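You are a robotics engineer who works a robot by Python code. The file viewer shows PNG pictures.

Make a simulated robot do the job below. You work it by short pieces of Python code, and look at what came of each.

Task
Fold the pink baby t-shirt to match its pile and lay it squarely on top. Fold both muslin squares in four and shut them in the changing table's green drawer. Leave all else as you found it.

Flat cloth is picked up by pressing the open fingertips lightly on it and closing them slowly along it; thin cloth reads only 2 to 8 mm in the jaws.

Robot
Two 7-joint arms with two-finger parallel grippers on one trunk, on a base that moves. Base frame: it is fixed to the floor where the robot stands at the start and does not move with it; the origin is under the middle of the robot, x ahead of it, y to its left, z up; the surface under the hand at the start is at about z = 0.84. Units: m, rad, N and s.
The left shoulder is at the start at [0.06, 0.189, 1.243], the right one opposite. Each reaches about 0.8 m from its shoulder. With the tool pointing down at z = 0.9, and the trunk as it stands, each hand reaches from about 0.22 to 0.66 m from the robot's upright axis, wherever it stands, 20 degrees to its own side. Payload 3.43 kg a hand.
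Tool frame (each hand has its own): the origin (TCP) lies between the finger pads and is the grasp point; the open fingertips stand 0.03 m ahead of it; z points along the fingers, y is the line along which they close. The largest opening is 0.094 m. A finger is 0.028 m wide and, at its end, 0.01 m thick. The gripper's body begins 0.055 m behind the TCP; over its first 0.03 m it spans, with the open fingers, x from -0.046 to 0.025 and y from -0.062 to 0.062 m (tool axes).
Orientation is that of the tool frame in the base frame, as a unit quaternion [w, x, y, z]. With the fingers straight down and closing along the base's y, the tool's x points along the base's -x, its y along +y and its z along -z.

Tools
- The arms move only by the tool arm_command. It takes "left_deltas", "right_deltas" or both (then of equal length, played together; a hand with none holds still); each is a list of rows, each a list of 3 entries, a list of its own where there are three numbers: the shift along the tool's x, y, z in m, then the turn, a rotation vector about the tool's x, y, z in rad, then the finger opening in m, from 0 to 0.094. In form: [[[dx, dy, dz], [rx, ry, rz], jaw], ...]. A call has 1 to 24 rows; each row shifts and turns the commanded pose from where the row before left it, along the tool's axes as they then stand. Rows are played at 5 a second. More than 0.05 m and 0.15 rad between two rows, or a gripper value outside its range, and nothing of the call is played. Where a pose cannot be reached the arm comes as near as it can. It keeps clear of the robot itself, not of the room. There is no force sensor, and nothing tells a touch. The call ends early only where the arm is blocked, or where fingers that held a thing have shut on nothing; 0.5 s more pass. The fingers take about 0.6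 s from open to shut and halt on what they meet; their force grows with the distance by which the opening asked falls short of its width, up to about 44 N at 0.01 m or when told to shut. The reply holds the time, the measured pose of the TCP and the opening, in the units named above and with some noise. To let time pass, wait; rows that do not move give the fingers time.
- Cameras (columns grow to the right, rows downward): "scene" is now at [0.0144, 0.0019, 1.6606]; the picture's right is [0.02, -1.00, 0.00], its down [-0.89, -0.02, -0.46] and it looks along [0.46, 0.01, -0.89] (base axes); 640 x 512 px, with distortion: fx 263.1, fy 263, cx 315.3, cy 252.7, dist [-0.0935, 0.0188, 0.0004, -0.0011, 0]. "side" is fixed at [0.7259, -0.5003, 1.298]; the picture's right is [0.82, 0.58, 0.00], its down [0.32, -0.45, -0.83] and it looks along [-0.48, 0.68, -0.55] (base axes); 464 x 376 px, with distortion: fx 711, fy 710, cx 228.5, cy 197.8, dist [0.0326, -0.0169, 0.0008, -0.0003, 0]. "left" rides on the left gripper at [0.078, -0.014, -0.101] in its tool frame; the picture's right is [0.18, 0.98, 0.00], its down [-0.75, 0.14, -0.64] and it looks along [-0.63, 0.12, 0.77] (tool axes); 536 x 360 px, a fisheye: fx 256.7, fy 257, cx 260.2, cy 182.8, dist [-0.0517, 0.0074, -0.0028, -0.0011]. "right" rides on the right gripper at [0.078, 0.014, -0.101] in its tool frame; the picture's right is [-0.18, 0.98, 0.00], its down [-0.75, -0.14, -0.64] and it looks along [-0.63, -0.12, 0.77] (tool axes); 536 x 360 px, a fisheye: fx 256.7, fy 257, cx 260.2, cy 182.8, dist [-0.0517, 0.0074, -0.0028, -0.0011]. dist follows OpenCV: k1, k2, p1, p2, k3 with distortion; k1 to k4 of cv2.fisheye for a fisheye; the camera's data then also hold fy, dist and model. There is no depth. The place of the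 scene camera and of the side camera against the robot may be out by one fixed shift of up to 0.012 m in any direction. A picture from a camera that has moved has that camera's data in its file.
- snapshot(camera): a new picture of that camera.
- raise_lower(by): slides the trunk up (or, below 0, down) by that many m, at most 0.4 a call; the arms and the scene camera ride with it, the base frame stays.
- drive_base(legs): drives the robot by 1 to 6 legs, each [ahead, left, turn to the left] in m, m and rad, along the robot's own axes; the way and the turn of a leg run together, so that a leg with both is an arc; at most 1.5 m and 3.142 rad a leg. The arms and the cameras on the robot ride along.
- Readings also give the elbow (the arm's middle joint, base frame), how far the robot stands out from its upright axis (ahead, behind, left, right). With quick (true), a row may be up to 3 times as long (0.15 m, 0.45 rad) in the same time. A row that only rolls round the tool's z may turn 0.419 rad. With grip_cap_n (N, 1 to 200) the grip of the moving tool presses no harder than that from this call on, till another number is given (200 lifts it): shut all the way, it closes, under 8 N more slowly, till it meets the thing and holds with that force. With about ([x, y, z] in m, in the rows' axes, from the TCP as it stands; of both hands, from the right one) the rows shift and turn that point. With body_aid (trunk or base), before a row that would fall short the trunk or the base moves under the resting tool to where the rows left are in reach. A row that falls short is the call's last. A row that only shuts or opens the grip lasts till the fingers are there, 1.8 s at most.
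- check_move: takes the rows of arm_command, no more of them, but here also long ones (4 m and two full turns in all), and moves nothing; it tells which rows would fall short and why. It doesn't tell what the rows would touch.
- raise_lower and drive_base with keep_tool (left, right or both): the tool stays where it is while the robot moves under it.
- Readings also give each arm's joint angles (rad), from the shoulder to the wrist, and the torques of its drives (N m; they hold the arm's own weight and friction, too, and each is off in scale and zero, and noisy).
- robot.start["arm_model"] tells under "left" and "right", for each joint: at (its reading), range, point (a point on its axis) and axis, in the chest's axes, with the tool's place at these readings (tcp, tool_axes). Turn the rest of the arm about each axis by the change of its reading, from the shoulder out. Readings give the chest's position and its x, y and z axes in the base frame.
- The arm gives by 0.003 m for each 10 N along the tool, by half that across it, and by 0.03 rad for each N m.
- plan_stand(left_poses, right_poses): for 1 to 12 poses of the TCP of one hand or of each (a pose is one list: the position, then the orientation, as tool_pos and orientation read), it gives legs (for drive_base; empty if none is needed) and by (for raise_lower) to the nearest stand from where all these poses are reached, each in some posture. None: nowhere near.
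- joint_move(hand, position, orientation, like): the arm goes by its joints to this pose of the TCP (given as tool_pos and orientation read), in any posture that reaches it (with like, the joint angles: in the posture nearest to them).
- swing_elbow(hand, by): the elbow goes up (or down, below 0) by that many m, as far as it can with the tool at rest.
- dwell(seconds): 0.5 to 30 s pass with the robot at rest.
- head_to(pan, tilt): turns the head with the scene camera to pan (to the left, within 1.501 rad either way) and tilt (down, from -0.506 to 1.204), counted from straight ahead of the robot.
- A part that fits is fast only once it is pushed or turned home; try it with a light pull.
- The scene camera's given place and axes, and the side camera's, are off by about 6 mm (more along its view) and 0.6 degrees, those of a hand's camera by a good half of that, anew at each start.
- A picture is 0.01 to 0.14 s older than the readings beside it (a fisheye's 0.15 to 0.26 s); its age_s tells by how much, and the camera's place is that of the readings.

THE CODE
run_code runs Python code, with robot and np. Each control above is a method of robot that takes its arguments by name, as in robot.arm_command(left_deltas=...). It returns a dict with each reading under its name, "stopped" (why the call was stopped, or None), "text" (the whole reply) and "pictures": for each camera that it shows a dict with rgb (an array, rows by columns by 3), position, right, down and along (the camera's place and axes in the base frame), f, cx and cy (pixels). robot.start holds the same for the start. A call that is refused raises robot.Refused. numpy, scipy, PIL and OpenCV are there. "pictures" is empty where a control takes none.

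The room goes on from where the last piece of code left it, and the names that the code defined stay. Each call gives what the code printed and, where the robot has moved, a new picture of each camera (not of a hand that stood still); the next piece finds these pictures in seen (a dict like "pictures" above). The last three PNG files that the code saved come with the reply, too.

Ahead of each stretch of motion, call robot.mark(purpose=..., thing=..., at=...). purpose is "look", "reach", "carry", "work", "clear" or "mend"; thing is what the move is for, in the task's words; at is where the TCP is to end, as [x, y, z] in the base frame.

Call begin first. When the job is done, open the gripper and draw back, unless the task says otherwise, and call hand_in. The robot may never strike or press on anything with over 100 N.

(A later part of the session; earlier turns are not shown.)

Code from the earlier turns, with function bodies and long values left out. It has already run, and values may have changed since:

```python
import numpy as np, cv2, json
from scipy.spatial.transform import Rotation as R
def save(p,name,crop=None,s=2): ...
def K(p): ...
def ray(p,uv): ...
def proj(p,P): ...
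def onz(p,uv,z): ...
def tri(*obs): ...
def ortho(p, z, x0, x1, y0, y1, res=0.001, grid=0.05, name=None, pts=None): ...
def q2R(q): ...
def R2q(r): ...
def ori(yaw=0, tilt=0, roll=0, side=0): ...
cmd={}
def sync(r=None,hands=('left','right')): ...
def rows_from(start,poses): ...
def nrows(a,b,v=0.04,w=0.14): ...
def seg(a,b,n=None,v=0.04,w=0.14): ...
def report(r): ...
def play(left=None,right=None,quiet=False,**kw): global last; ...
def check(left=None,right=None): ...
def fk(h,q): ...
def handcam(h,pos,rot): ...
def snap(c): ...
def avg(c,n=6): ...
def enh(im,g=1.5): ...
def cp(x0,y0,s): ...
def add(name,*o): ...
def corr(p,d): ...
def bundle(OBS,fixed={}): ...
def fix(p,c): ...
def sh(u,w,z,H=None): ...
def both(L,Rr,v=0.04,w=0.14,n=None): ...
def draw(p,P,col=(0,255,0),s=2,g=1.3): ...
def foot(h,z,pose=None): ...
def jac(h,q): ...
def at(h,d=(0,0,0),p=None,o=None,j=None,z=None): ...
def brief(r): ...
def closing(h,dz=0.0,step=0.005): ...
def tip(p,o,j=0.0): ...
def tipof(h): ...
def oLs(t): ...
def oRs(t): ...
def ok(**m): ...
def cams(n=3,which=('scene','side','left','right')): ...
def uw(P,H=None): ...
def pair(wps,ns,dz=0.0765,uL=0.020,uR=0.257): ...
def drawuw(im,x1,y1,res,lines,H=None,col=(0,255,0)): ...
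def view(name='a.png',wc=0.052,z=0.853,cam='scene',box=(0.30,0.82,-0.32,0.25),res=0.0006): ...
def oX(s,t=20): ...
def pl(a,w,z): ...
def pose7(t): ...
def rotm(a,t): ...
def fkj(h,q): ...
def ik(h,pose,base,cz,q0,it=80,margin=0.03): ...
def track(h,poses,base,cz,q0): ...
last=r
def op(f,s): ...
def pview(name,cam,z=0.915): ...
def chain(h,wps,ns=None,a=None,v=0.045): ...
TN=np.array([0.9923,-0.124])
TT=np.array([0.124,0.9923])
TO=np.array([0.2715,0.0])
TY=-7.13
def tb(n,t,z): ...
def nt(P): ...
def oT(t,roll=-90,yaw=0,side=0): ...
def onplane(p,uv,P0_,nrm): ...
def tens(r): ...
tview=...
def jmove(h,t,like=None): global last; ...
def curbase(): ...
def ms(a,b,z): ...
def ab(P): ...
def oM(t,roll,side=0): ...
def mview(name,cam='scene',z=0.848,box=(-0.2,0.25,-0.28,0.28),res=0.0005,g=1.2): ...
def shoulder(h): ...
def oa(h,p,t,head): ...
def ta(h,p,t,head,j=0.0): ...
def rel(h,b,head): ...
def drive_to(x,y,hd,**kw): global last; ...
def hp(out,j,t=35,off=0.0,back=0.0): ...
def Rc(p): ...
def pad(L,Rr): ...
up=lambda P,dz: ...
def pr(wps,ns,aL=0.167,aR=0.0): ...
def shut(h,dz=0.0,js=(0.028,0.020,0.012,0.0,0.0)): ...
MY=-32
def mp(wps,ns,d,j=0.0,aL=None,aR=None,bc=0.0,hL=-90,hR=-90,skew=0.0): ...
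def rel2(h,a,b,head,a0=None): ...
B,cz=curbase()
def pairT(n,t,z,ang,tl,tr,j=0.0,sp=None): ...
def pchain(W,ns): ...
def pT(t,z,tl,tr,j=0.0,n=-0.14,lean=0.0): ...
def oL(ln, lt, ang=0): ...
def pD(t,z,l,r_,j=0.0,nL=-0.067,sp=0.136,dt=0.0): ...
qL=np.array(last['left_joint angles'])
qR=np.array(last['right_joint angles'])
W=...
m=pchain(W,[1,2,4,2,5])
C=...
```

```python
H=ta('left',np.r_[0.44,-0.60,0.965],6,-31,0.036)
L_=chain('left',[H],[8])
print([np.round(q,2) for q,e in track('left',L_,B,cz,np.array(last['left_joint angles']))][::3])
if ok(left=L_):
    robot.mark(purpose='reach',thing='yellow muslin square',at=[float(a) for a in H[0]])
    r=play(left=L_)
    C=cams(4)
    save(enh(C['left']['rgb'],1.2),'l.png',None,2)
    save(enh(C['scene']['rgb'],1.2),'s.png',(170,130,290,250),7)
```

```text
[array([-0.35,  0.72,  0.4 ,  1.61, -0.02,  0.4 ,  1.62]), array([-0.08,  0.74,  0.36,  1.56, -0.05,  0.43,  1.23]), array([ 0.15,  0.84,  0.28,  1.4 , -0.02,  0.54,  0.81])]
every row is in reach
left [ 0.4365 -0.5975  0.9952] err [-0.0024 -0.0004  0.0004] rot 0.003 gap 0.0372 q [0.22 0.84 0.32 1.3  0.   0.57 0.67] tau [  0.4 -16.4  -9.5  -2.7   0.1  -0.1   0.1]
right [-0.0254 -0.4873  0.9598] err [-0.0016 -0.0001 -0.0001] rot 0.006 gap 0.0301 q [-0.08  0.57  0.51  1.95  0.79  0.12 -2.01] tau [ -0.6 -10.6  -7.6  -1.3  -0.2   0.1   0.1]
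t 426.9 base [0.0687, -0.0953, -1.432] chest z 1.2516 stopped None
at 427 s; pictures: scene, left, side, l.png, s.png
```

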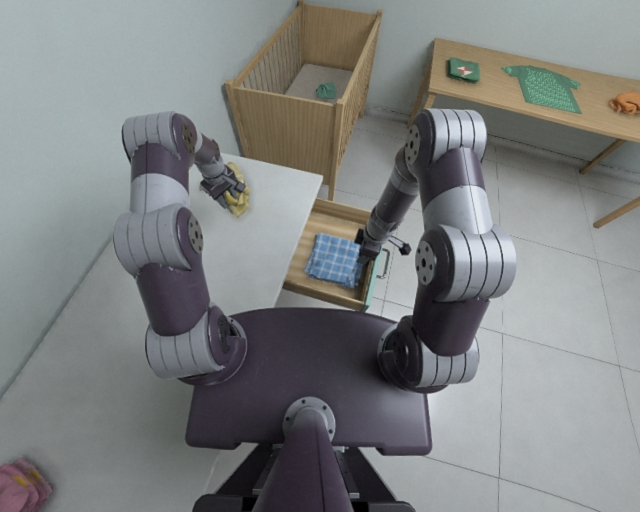

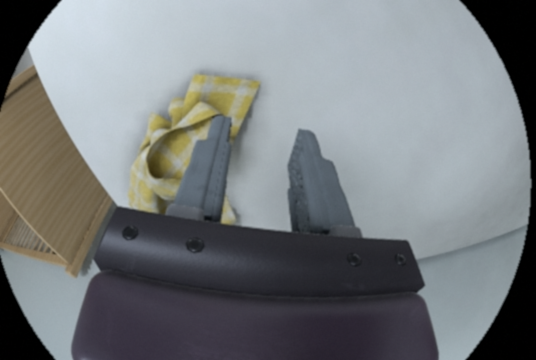

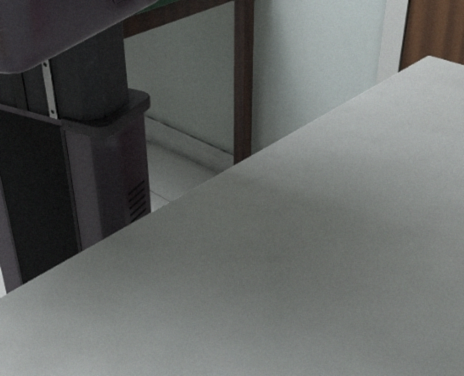

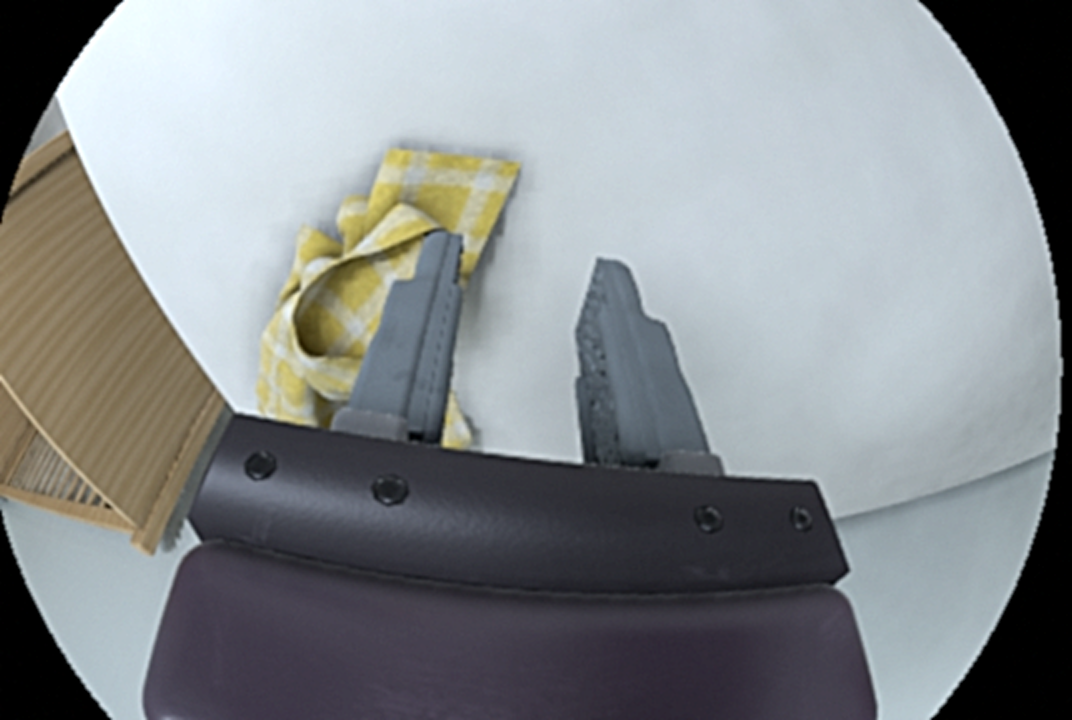

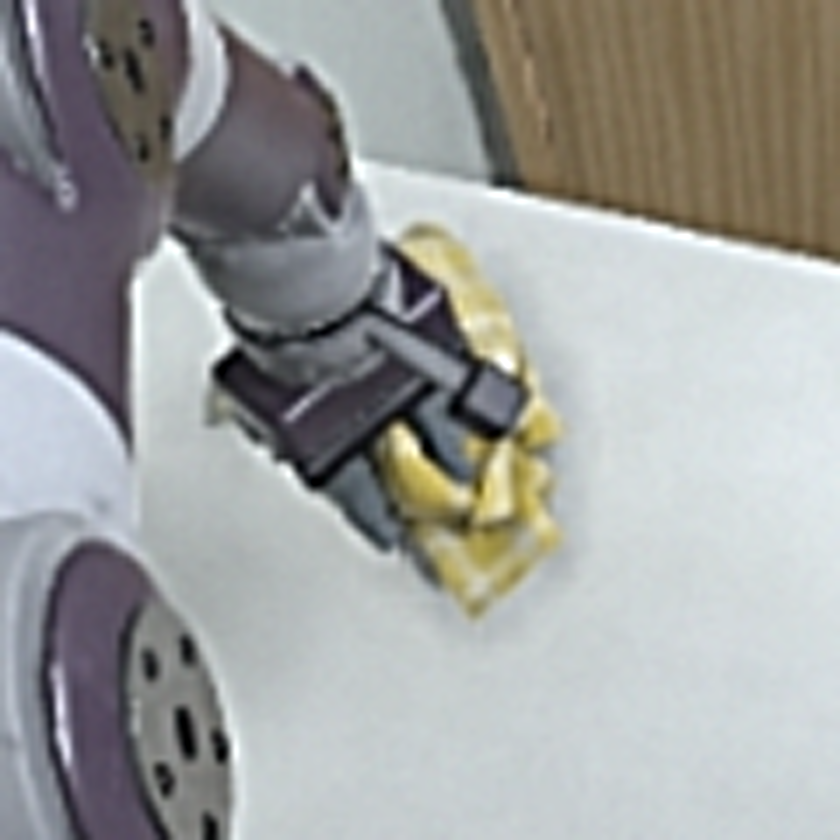

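```python
f_=cp(170,130,7); g_=cp(0,0,2)
for s_,l_ in (((474,618),(521,162)),((560,540),(390,149))):
    Y=tri((C['scene'],f_(*s_)),(C['left'],g_(*l_))); print(Y)
print(onz(C['left'],[g_(521,162),g_(390,149),g_(468,278),g_(370,205),g_(405,202)],0.849))
ortho(C['left'],0.849,0.36,0.60,-0.80,-0.54,0.0003,0.02,'a.png');
```

```text
(array([ 0.4438, -0.6096,  0.8438]), [0.0022, 0.0022])
(array([ 0.411 , -0.667 ,  0.8479]), [0.0032, 0.0032])
[[ 0.4399 -0.609   0.849 ]
 [ 0.4086 -0.6689  0.849 ]
 [ 0.4969 -0.663   0.849 ]
 [ 0.4336 -0.6951  0.849 ]
 [ 0.4397 -0.6755  0.849 ]]
at 427 s; pictures: a.png
```

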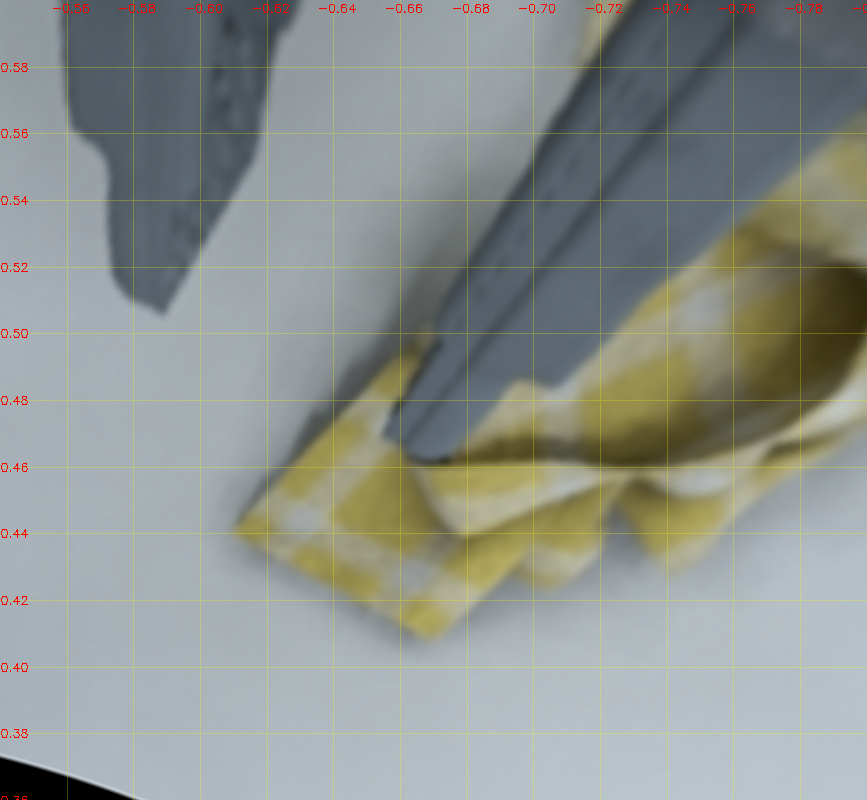

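```python
G=ta('left',np.r_[0.4435,-0.6305,0.8405],0,-118,0.036)
L_=chain('left',[up(G,0.035),up(G,0.01),G],[10,1,1])
print([np.round(q,2) for q,e in track('left',L_,B,cz,np.array(last['left_joint angles']))][::4])
if ok(left=L_):
    robot.mark(purpose='reach',thing='yellow muslin square',at=[float(a) for a in G[0]])
    r=play(left=L_); brief(r)
    C=cams(3,('left',)); save(enh(C['left']['rgb'],1.2),'l.png',(130,30,400,260),4)
```

```text
[array([0.21, 0.9 , 0.3 , 1.24, 0.01, 0.61, 0.53]), array([ 0.21,  1.05,  0.26,  1.11,  0.03,  0.68, -0.04]), array([ 0.21,  1.22,  0.2 ,  0.94,  0.02,  0.77, -0.57]), array([ 0.2 ,  1.43,  0.14,  0.76, -0.  ,  0.81, -0.83])]
every row is in reach
left [ 0.4418 -0.6323  0.8736] err [-0.0017 -0.0018  0.0031] rot 0.008 gap 0.0372 q [ 0.2   1.39  0.18  0.8  -0.    0.77 -0.82] tau [  0.4 -14.6  -7.3  -1.6   0.2   0.2   0.1]
right [-0.0256 -0.4868  0.96  ] err [-0.0018  0.0004  0.0001] rot 0.007 gap 0.0301 q [-0.08  0.57  0.51  1.95  0.8   0.12 -2.01] tau [ -0.6 -10.6  -7.6  -1.6  -0.2   0.1   0.1]
t 429.8 base [0.0687, -0.0953, -1.432] chest z 1.2515 stopped None
l z 0.8736 dz +0.0031 tau [-14.6  -7.3  -1.6] | r z 0.9600 dz +0.0001 tau [-10.6  -7.6  -1.6]
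at 430 s; pictures: scene, left, side, l.png
```

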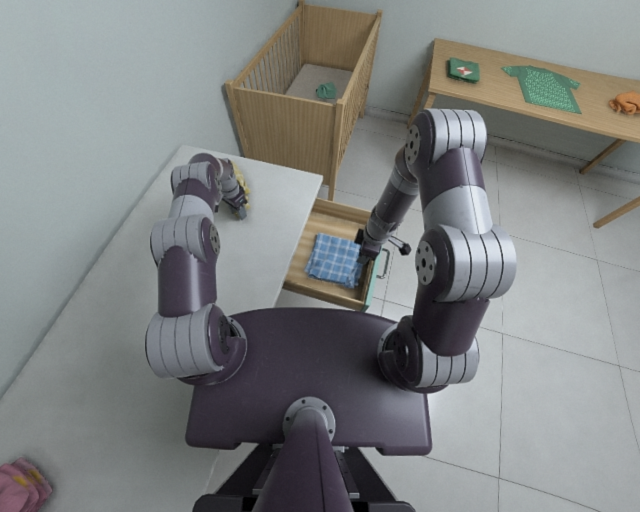

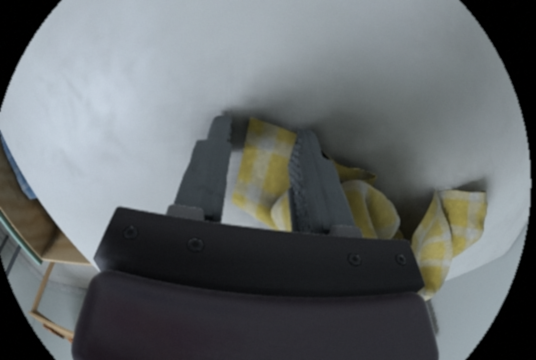

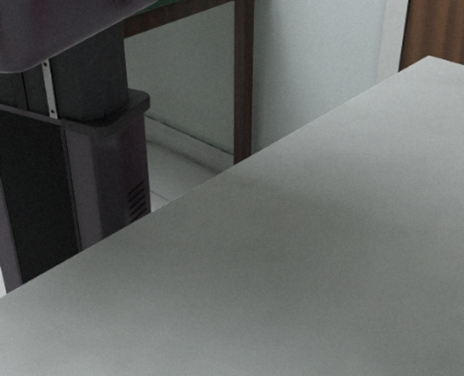

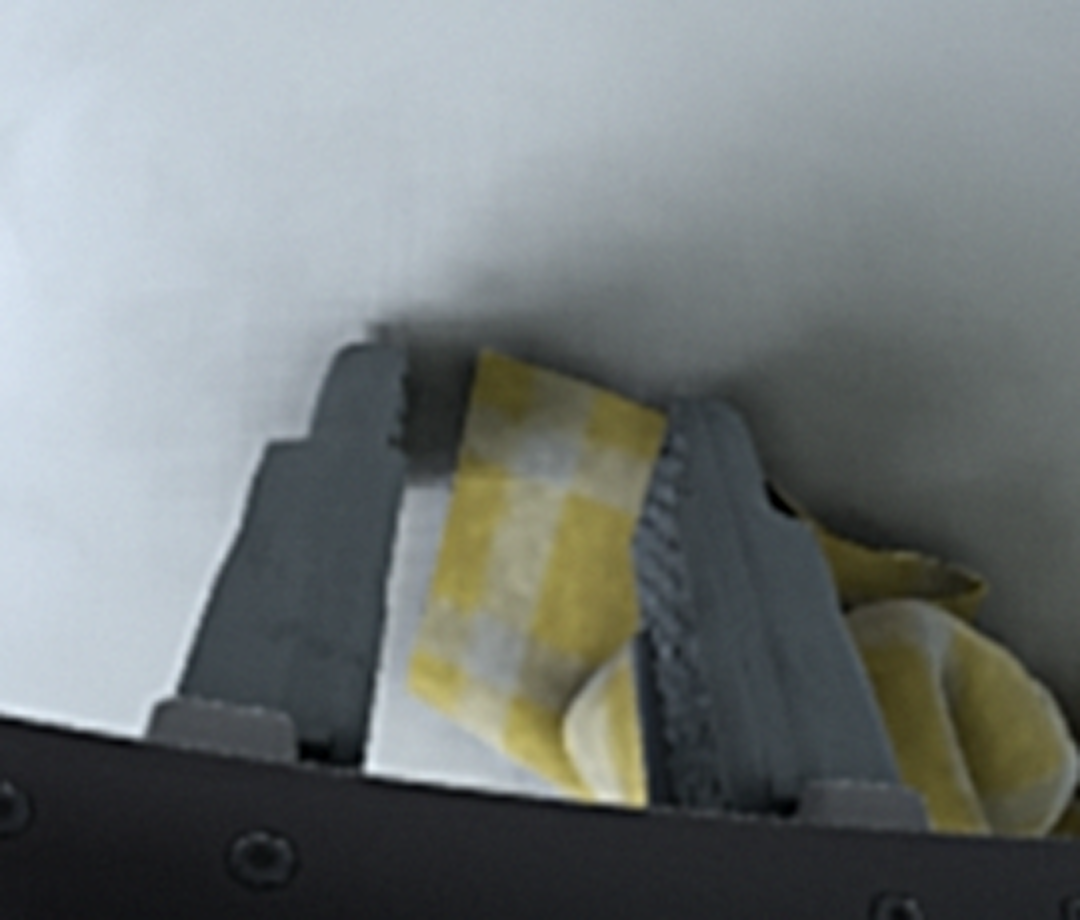

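```python
robot.mark(purpose='work',thing='yellow muslin square',at=[0.43,-0.53,1.35])
r=play(left=shut('left',0.0012,(0.029,0.021,0.012,0.0,0.0)),quiet=True); brief(r); print(r['left_finger_gap'],r['time'])
B,cz=curbase(); qL=np.array(last['left_joint angles'])
L_=chain('left',[ta('left',np.r_[0.445,-0.63,0.93],2,-118),ta('left',np.r_[0.45,-0.60,1.12],20,-118),ta('left',np.r_[0.44,-0.54,1.33],42,-118)],[3,6,7])
for q,e in track('left',L_,B,cz,qL)[::3]: print(np.round(q,2),round(e,4))
if 0.0008<r['left_finger_gap']<0.005 and ok(left=L_):
    r=play(left=L_)
    C=cams(3); save(enh(C['scene']['rgb'],1.2),'s.png',(120,80,320,280),5)
```

```text
l z 0.8734 dz +0.0017 tau [-15.9  -8.   -2.1] | r z 0.9599 dz +0.0000 tau [-11.   -7.3  -1.3]
0.0022 435.9
[ 0.2   1.32  0.18  0.84 -0.    0.79 -0.83] 0.0
[ 0.21  0.98  0.26  1.1  -0.    0.71 -0.83] 0.0
[ 0.22  0.62  0.33  1.38 -0.01  0.57 -0.84] 0.0
[ 0.23  0.33  0.33  1.58 -0.01  0.5  -0.85] 0.0
[ 0.24  0.06  0.31  1.74 -0.02  0.47 -0.85] 0.0
[ 0.25 -0.14  0.25  1.82 -0.02  0.49 -0.87] 0.0
every row is in reach
left [ 0.4291 -0.5208  1.3524] err [-0.003   0.0007  0.0001] rot 0.004 gap 0.0022 q [ 0.26 -0.21  0.3   1.79 -0.02  0.52 -0.87] tau [ 1.1 -7.1 -8.2 -4.3  0.2 -0.9  0. ]
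right [-0.0252 -0.4872  0.9596] err [-0.0014 -0.     -0.0003] rot 0.006 gap 0.0301 q [-0.08  0.58  0.47  1.98  0.77  0.12 -1.99] tau [ -0.5 -10.7  -7.5  -1.2  -0.2   0.1   0.1]
t 440.2 base [0.0687, -0.0953, -1.432] chest z 1.2465 stopped None
at 441 s; pictures: scene, left, side, s.png
```

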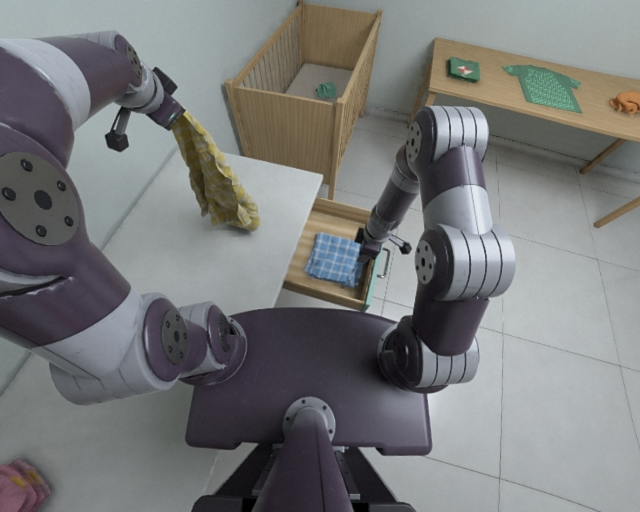

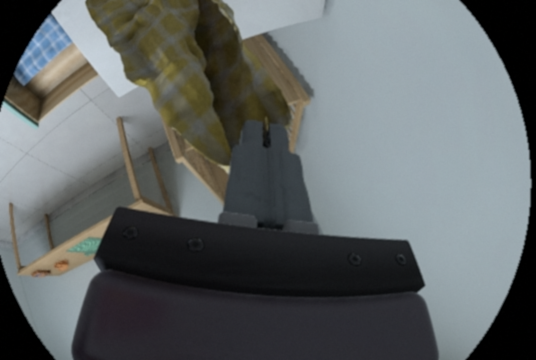

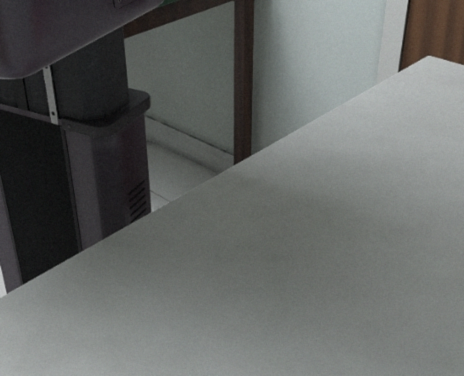

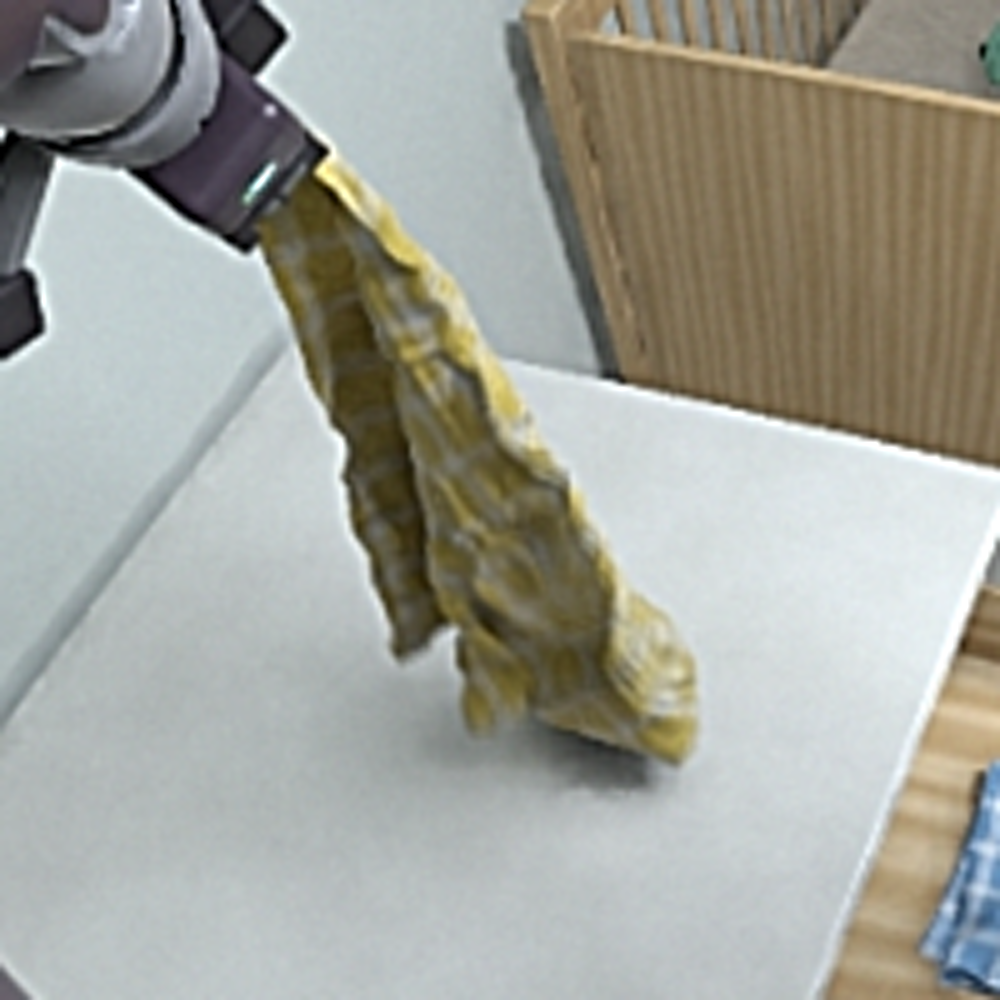

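```python
C=cams(5)
save(enh(C['left']['rgb'],1.8),'l.png',(60,0,340,200),4)
save(enh(C['right']['rgb'],1.2),'r.png',None,2)
save(enh(C['scene']['rgb'],1.4),'s.png',(180,150,280,250),10)
f_=cp(120,80,5)
T=tipof('left')
for nm,uv in (('c1',f_(610,672)),('c2',f_(400,657)),('bot',f_(680,762)),('lobe',f_(480,732)),('r',f_(697,690))):
    print(nm,[ab(onz(C['scene'],[uv],z))[0].round(3).tolist() for z in (0.86,0.90,0.94,0.98)])
print(ab(T))
```

```text
c1 [[0.136, -0.337, 0.86], [0.108, -0.325, 0.9], [0.079, -0.312, 0.94], [0.051, -0.3, 0.98]]
c2 [[0.267, -0.24, 0.86], [0.232, -0.232, 0.9], [0.197, -0.225, 0.94], [0.162, -0.217, 0.98]]
bot [[0.039, -0.319, 0.86], [0.016, -0.308, 0.9], [-0.008, -0.296, 0.94], [-0.032, -0.285, 0.98]]
lobe [[0.168, -0.239, 0.86], [0.137, -0.231, 0.9], [0.107, -0.224, 0.94], [0.077, -0.217, 0.98]]
r [[0.076, -0.369, 0.86], [0.051, -0.355, 0.9], [0.025, -0.342, 0.94], [-0.001, -0.328, 0.98]]
[[ 0.1084 -0.266   1.33  ]]
at 444 s; pictures: l.png, r.png, s.png
```

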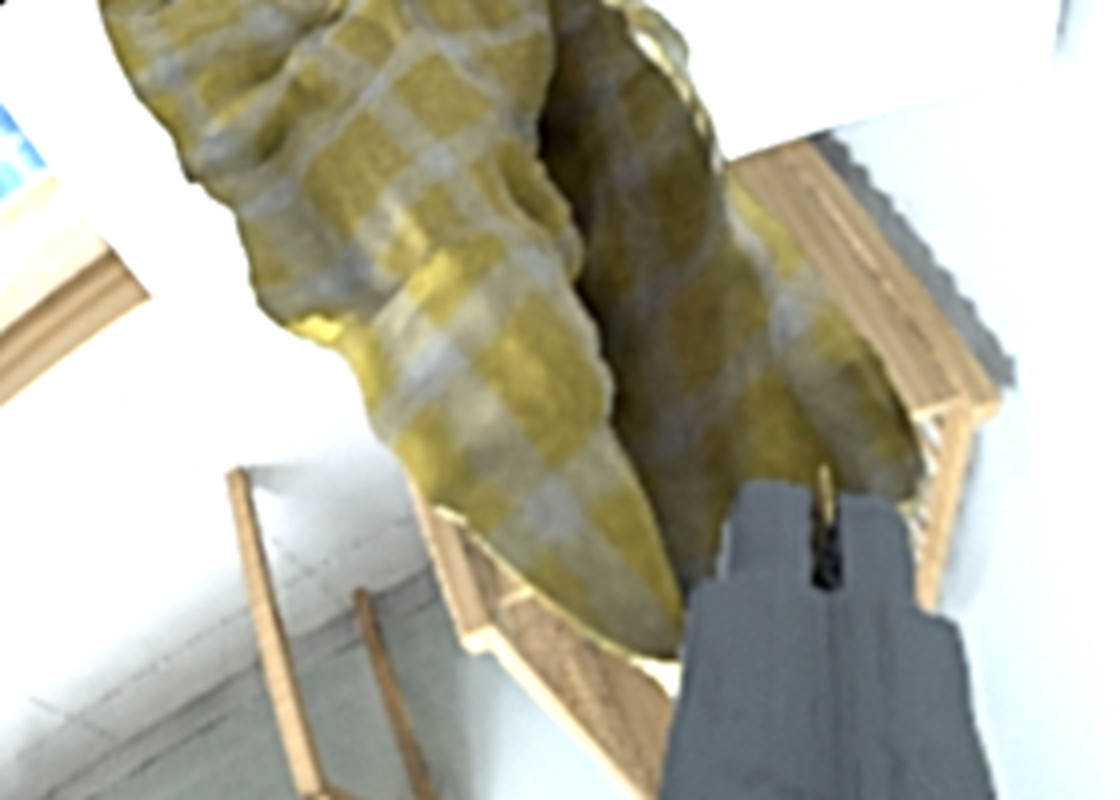

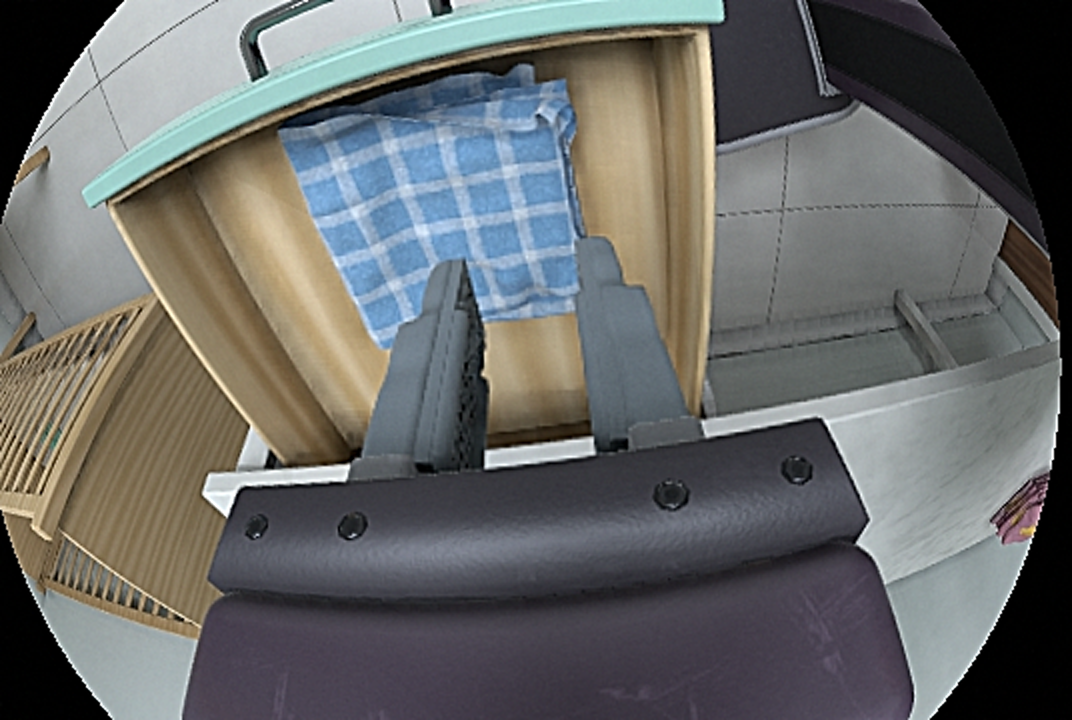

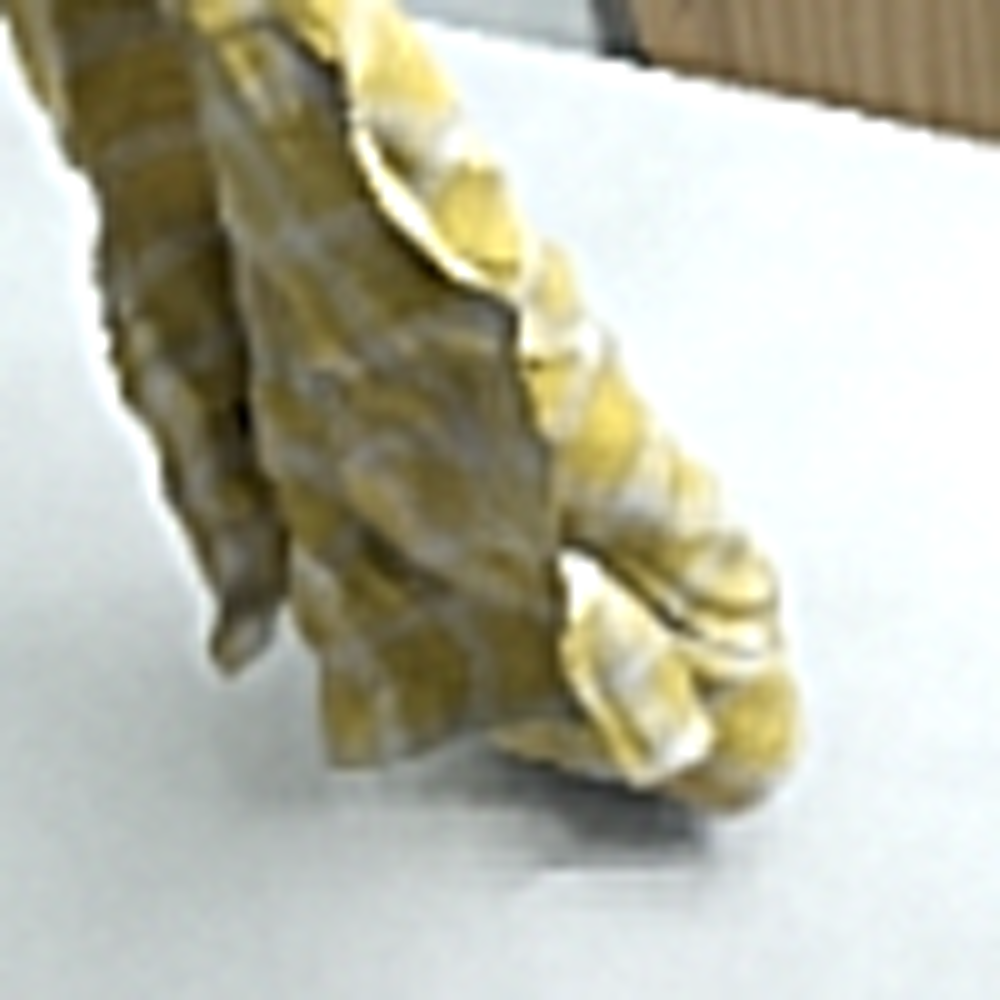

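```python
L_=chain('left',[ta('left',ms(0.085,-0.225,1.32),36,-55),ta('left',ms(0.05,-0.10,1.215),18,-38),ta('left',ms(0.02,0.08,1.04),4,-38),ta('left',ms(0.0,0.225,0.915),0,-38)],[8,5,6,5]); print(len(L_))
for q,e in track('left',L_,B,cz,np.array(last['left_joint angles']))[::3]: print(np.round(q,2),round(e,4))
if ok(left=L_[:24]):
    robot.mark(purpose='work',thing='yellow muslin square',at=[float(a) for a in L_[-1][0]])
    r=play(left=L_)
    C=cams(3)
    mview('a.png','scene',z=0.85,box=(-0.15,0.25,-0.36,0.28),res=0.0006)
```

```text
24
[ 0.26 -0.19  0.31  1.79 -0.03  0.51 -0.72] 0.0002
[ 0.27 -0.22  0.31  1.81 -0.05  0.56 -0.3 ] 0.0001
[ 0.29 -0.24  0.31  1.83 -0.03  0.61  0.06] 0.0001
[ 0.4  -0.28  0.33  1.94 -0.01  0.65  0.2 ] 0.0
[ 0.57 -0.27  0.37  2.06 -0.01  0.67  0.2 ] 0.0
[ 0.89 -0.18  0.51  2.13  0.07  0.5  -0.18] 0.0
[ 1.17  0.05  0.65  2.03 -0.01  0.34 -0.39] 0.0001
[ 1.45  0.33  0.72  1.82  0.02  0.24 -0.71] 0.0
every row is in reach
left [ 0.6047 -0.0653  0.9449] err [-0.0035  0.0009 -0.0001] rot 0.007 gap 0.0022 q [ 1.62  0.52  0.74  1.62  0.01  0.26 -0.86] tau [  0.6 -12.8  -8.   -1.4   0.2  -0.1   0.1]
right [-0.0252 -0.4872  0.9598] err [-0.0014 -0.     -0.0001] rot 0.007 gap 0.0301 q [-0.08  0.58  0.49  1.96  0.78  0.12 -2.  ] tau [ -1.2 -10.6  -7.5  -1.   -0.2   0.    0.1]
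t 449.4 base [0.0687, -0.0953, -1.432] chest z 1.2489 stopped None
at 449 s; pictures: scene, left, side, a.png
```

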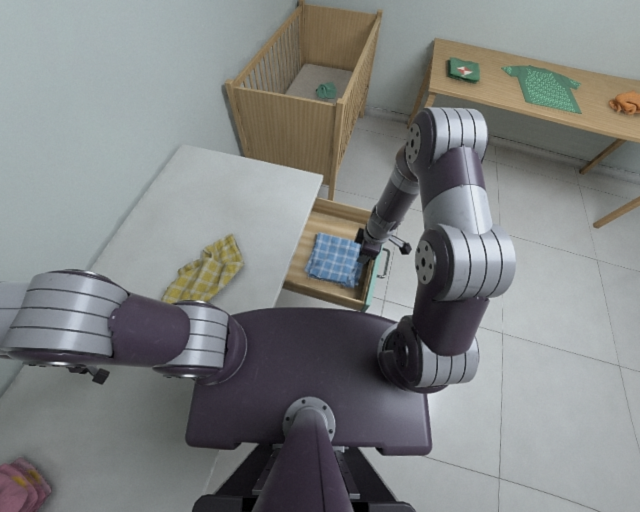

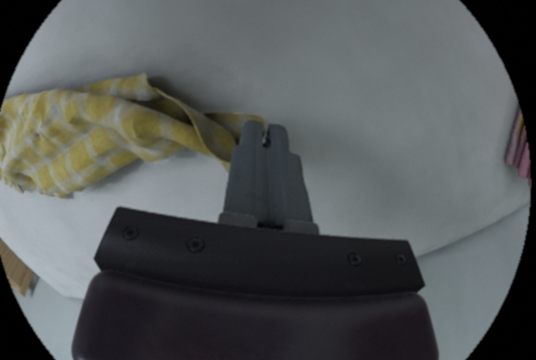

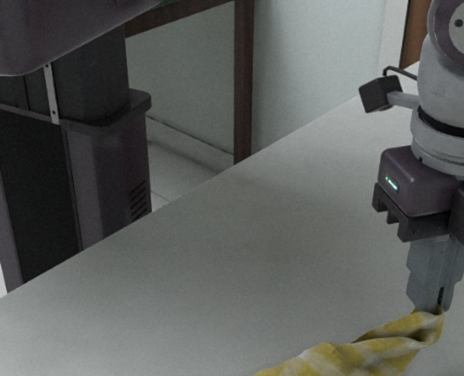

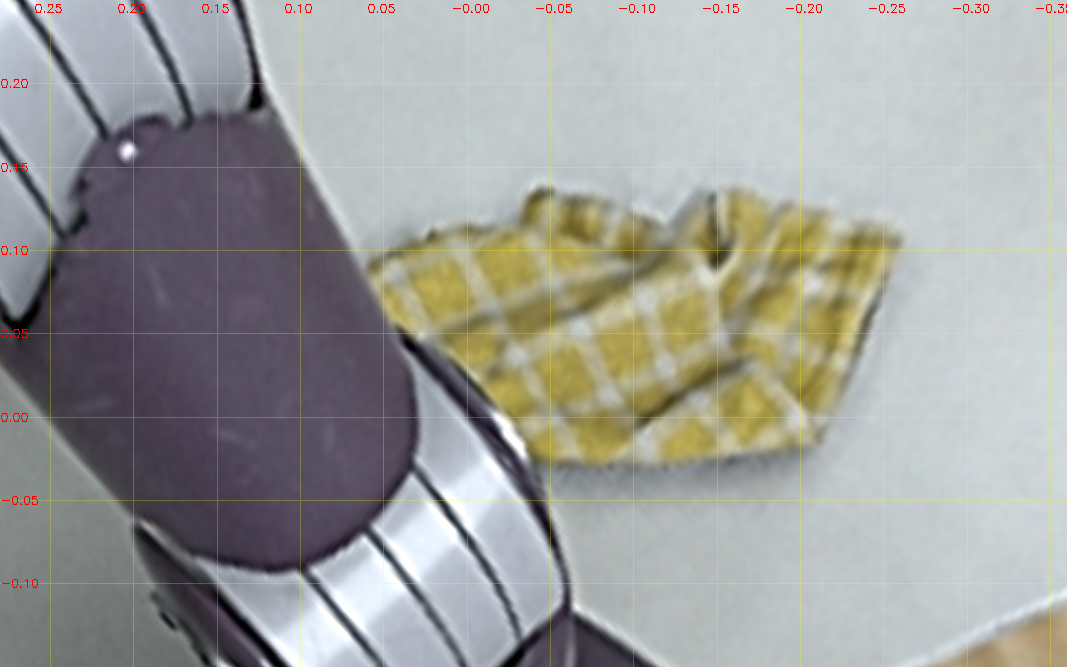

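```python
robot.mark(purpose='reach',thing='yellow muslin square',at=[0.338,-0.336,0.96])
r=drive_to(0.0996,-0.0121,-32.3,keep_tool='left'); print(r['text'][-60:])
C=cams(4)
mview('a.png','scene',z=0.85,box=(-0.15,0.25,-0.36,0.28),res=0.0006)
save(np.hstack([enh(C['left']['rgb'],1.3),enh(C['right']['rgb'],1.3)]),'h.png',None,1.5)
```

```text
left [ 0.6058 -0.0613  0.9449] err [0. 0. 0.] rot 0.000 gap 0.0022 q [ 0.1   0.65  0.64  1.46 -0.    0.39 -0.2 ] tau [  0.9 -13.7  -8.5  -1.4   0.2   0.1   0.1]
right [ 0.3385 -0.3357  0.9596] err [0. 0. 0.] rot 0.000 gap 0.0301 q [-0.08  0.57  0.49  1.96  0.78  0.12 -2.  ] tau [ -0.6 -11.4  -7.1  -1.5  -0.    0.1  -0. ]
t 456.9 base [0.0997, -0.0111, -0.556] chest z 1.249 stopped None
0.0], [0.0017, -0.0011, 1.0]]
head pan, tilt: [0.024, 1.093]
at 457 s; pictures: scene, right, left, side, a.png, h.png
```

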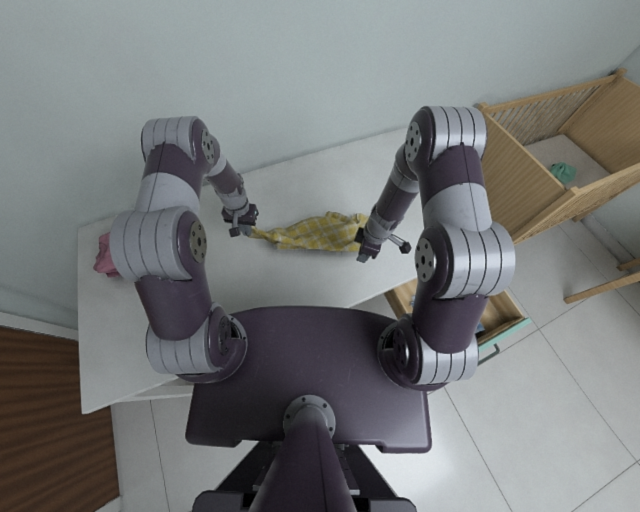

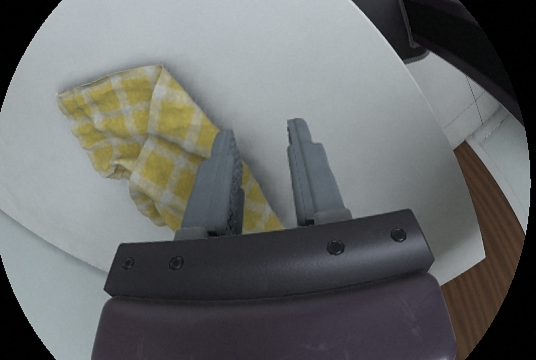

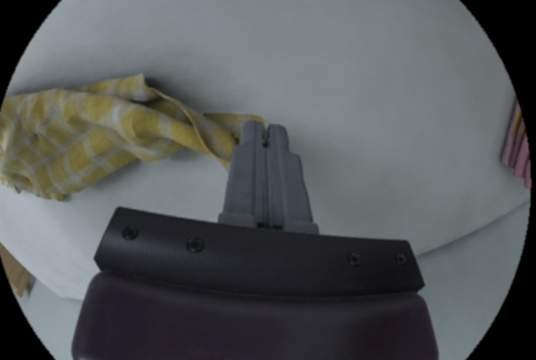

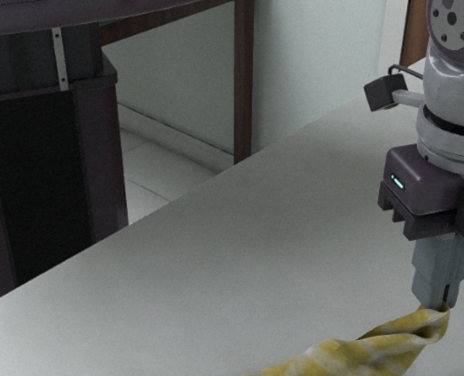

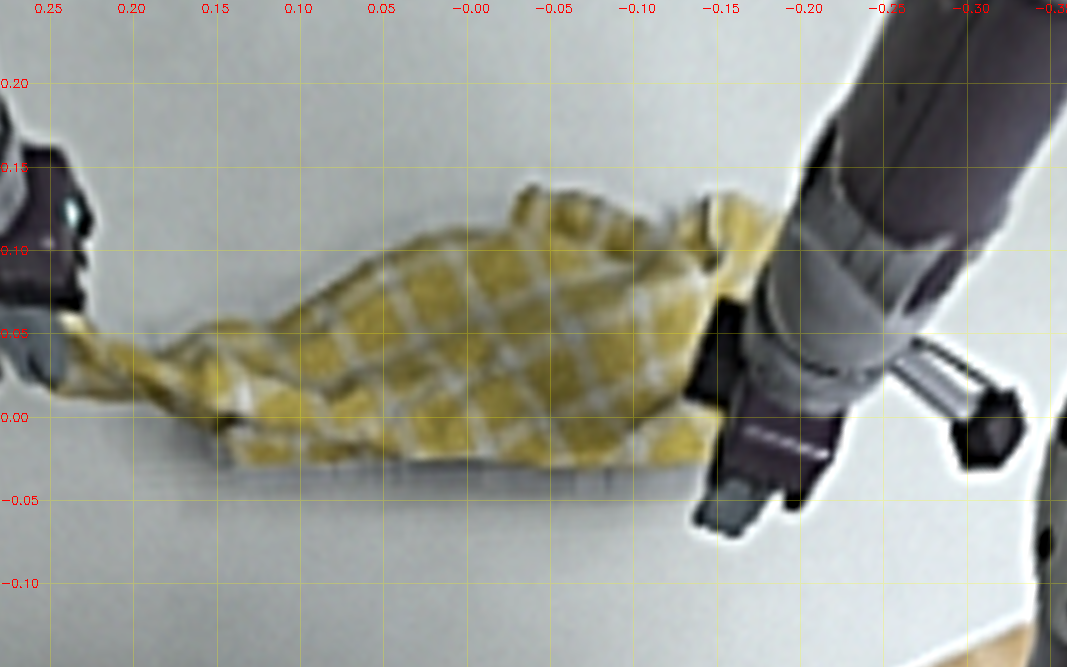

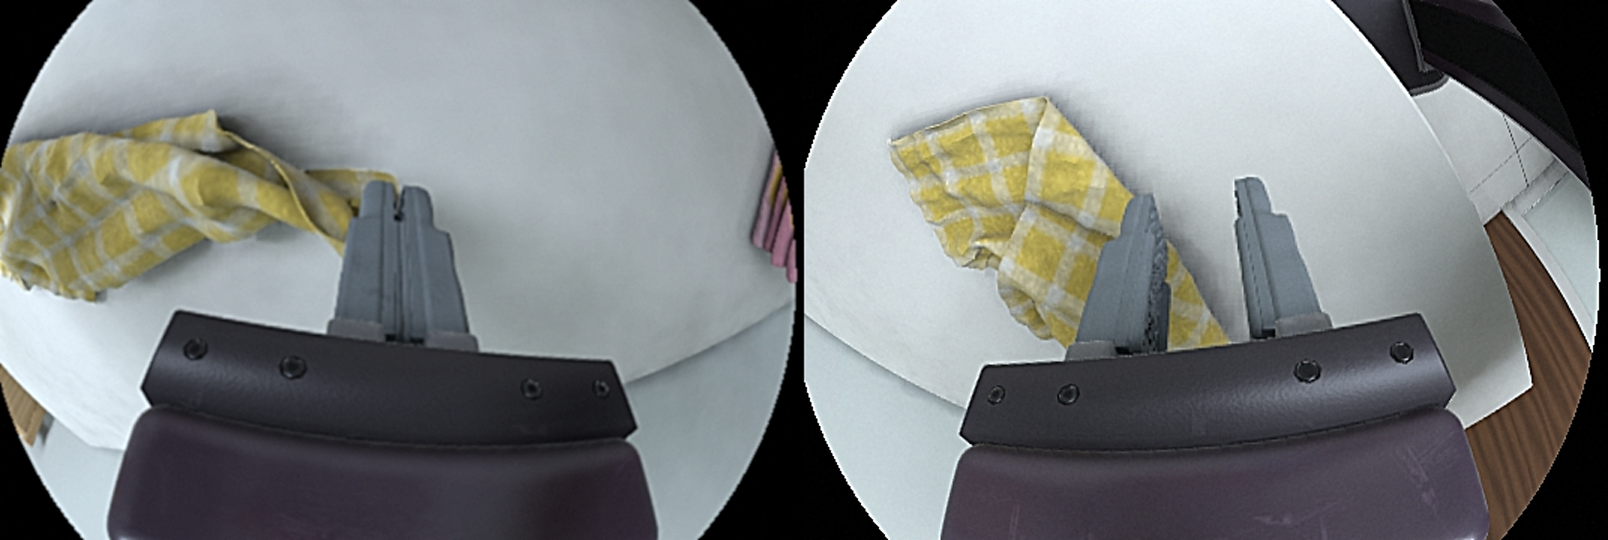

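```python
C=cams(6)
save(enh(C['right']['rgb'],1.15),'r.png',(40,45,300,240),5)
mview('a.png','right',z=0.852,box=(-0.06,0.17,-0.29,0.02),res=0.00028,g=1.15)
save(enh(C['left']['rgb'],1.5),'l.png',(0,55,280,215),4.5)
```

```text
at 457 s; pictures: r.png, a.png, l.png
```

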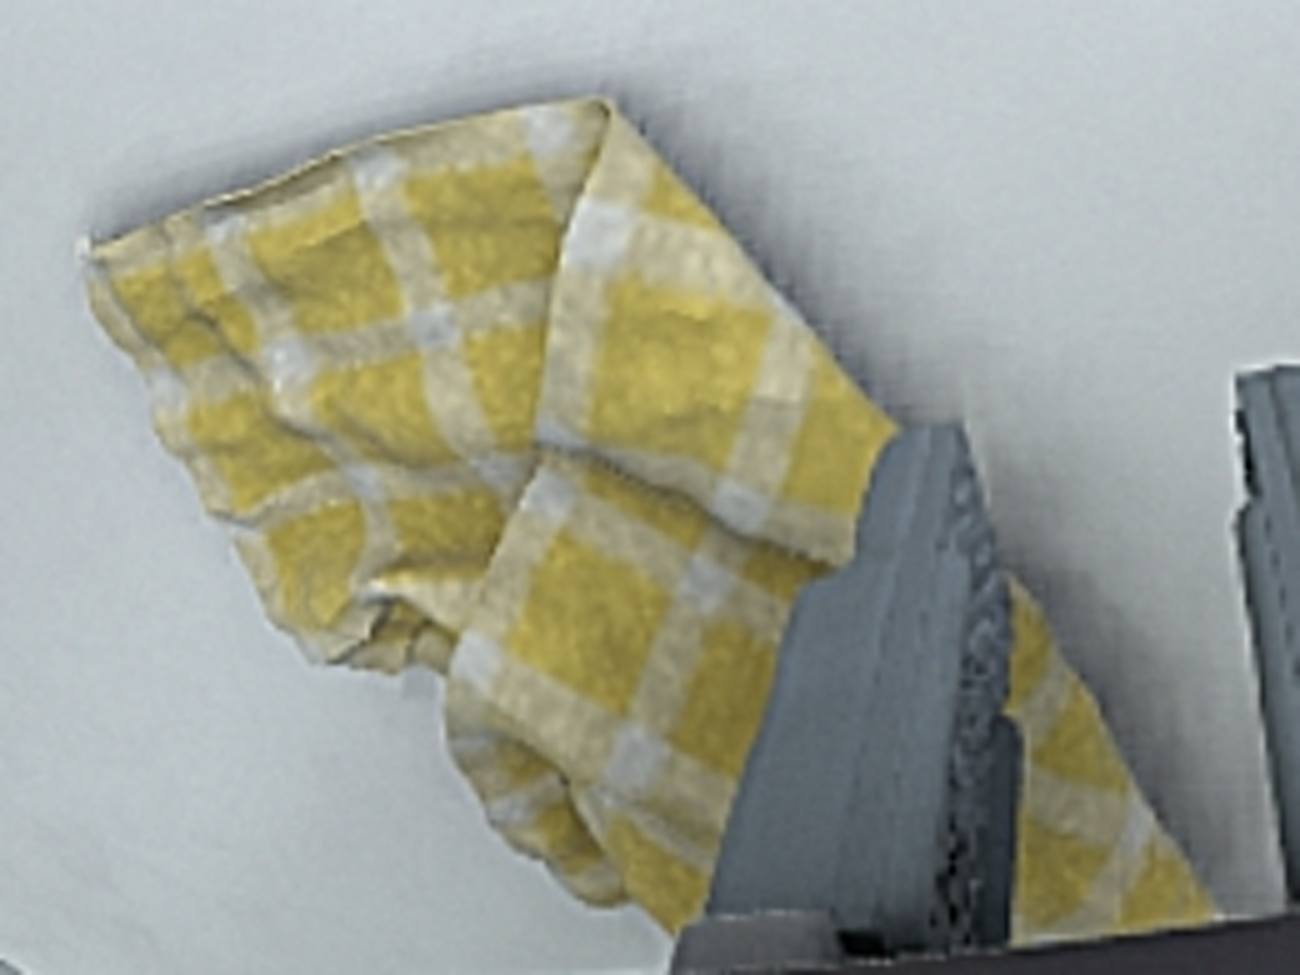

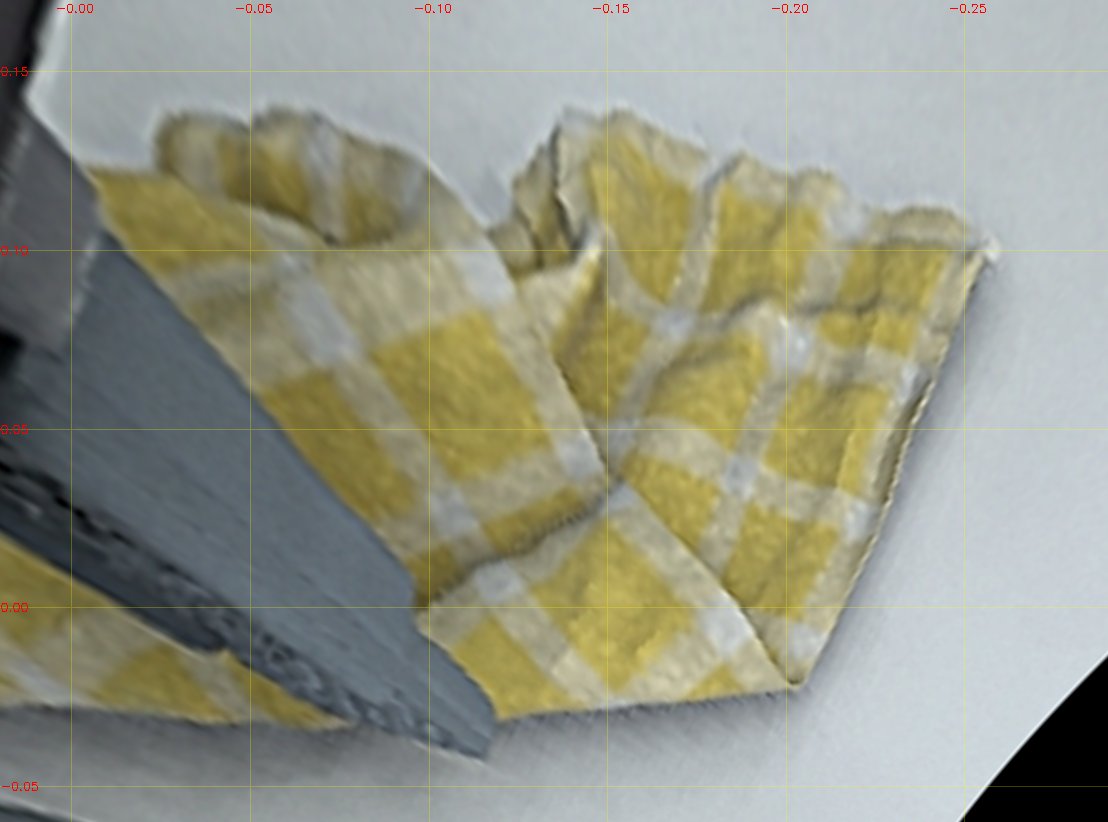

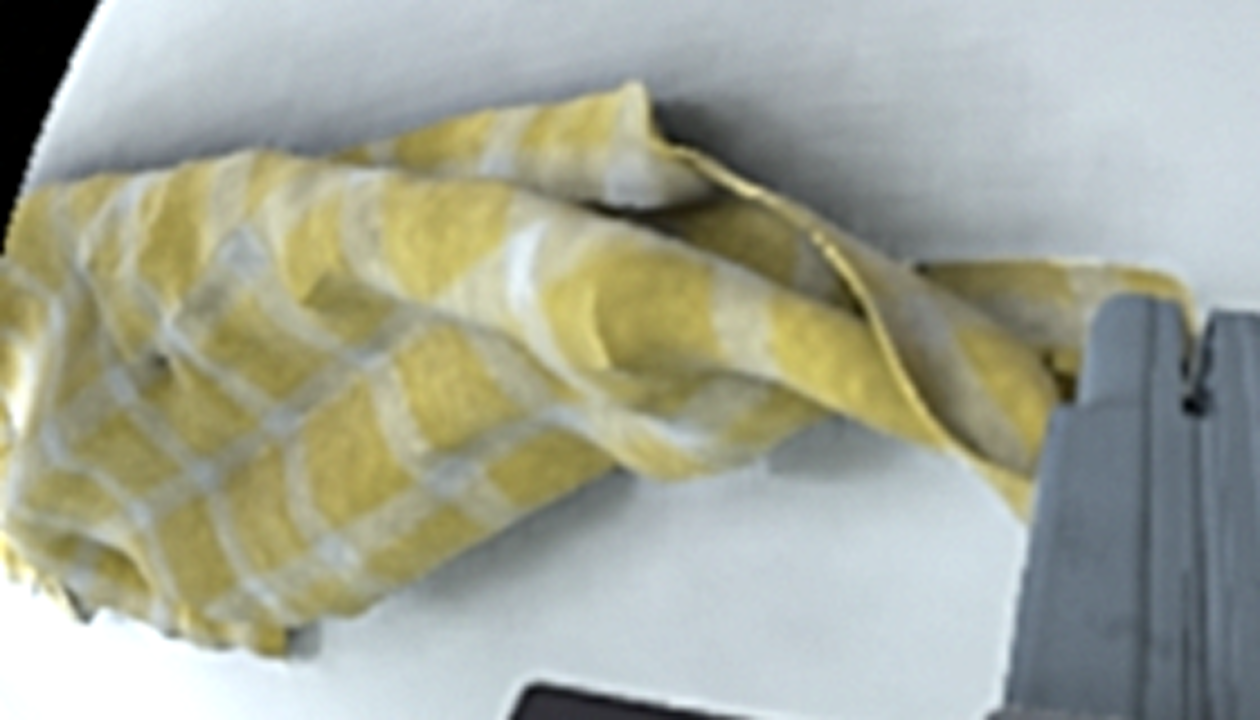

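```python
HL=ta('left',ms(0.122,-0.04,0.925),6,MY-92,0.03); HR=ta('right',ms(0.092,-0.243,0.915),0,-55.5,0.036)
L_=[at('left',j=0.012),at('left',j=0.02)]; L_+=chain('left',[ta('left',ms(0.01,0.21,0.945),0,-45,0.025),HL],[2,10],a=L_[-1])
Rr_=chain('right',[HR],[len(L_)])
m=pad(L_,Rr_); print(len(L_),len(Rr_))
if ok(**m):
    robot.mark(purpose='reach',thing='yellow muslin square',at=[float(a) for a in HL[0]])
    r=play(**m)
    C=cams(5)
    save(enh(C['left']['rgb'],1.3),'l.png',None,2)
    save(enh(C['right']['rgb'],1.2),'r.png',None,2)
    mview('a.png','left',z=0.85,box=(0.03,0.19,-0.15,0.07),res=0.00022,g=1.3)
```

```text
14 14
every row is in reach
left [ 0.5677 -0.3542  0.9548] err [-0.0018 -0.0012 -0.    ] rot 0.007 gap 0.0283 q [-0.42  1.17  0.26  0.81 -0.    0.8  -1.19] tau [  1.2 -18.9 -10.5  -3.1   0.2  -0.1   0. ]
right [ 0.437  -0.5126  0.9444] err [-0.0013 -0.0008 -0.0006] rot 0.002 gap 0.0362 q [ 0.11  1.23 -0.17  1.45 -0.    0.63  0.3 ] tau [ -0.8 -16.6  -9.2  -3.3  -0.2  -0.   -0. ]
t 460.2 base [0.0997, -0.0111, -0.556] chest z 1.249 stopped None
at 460 s; pictures: scene, right, left, side, l.png, r.png, a.png
```

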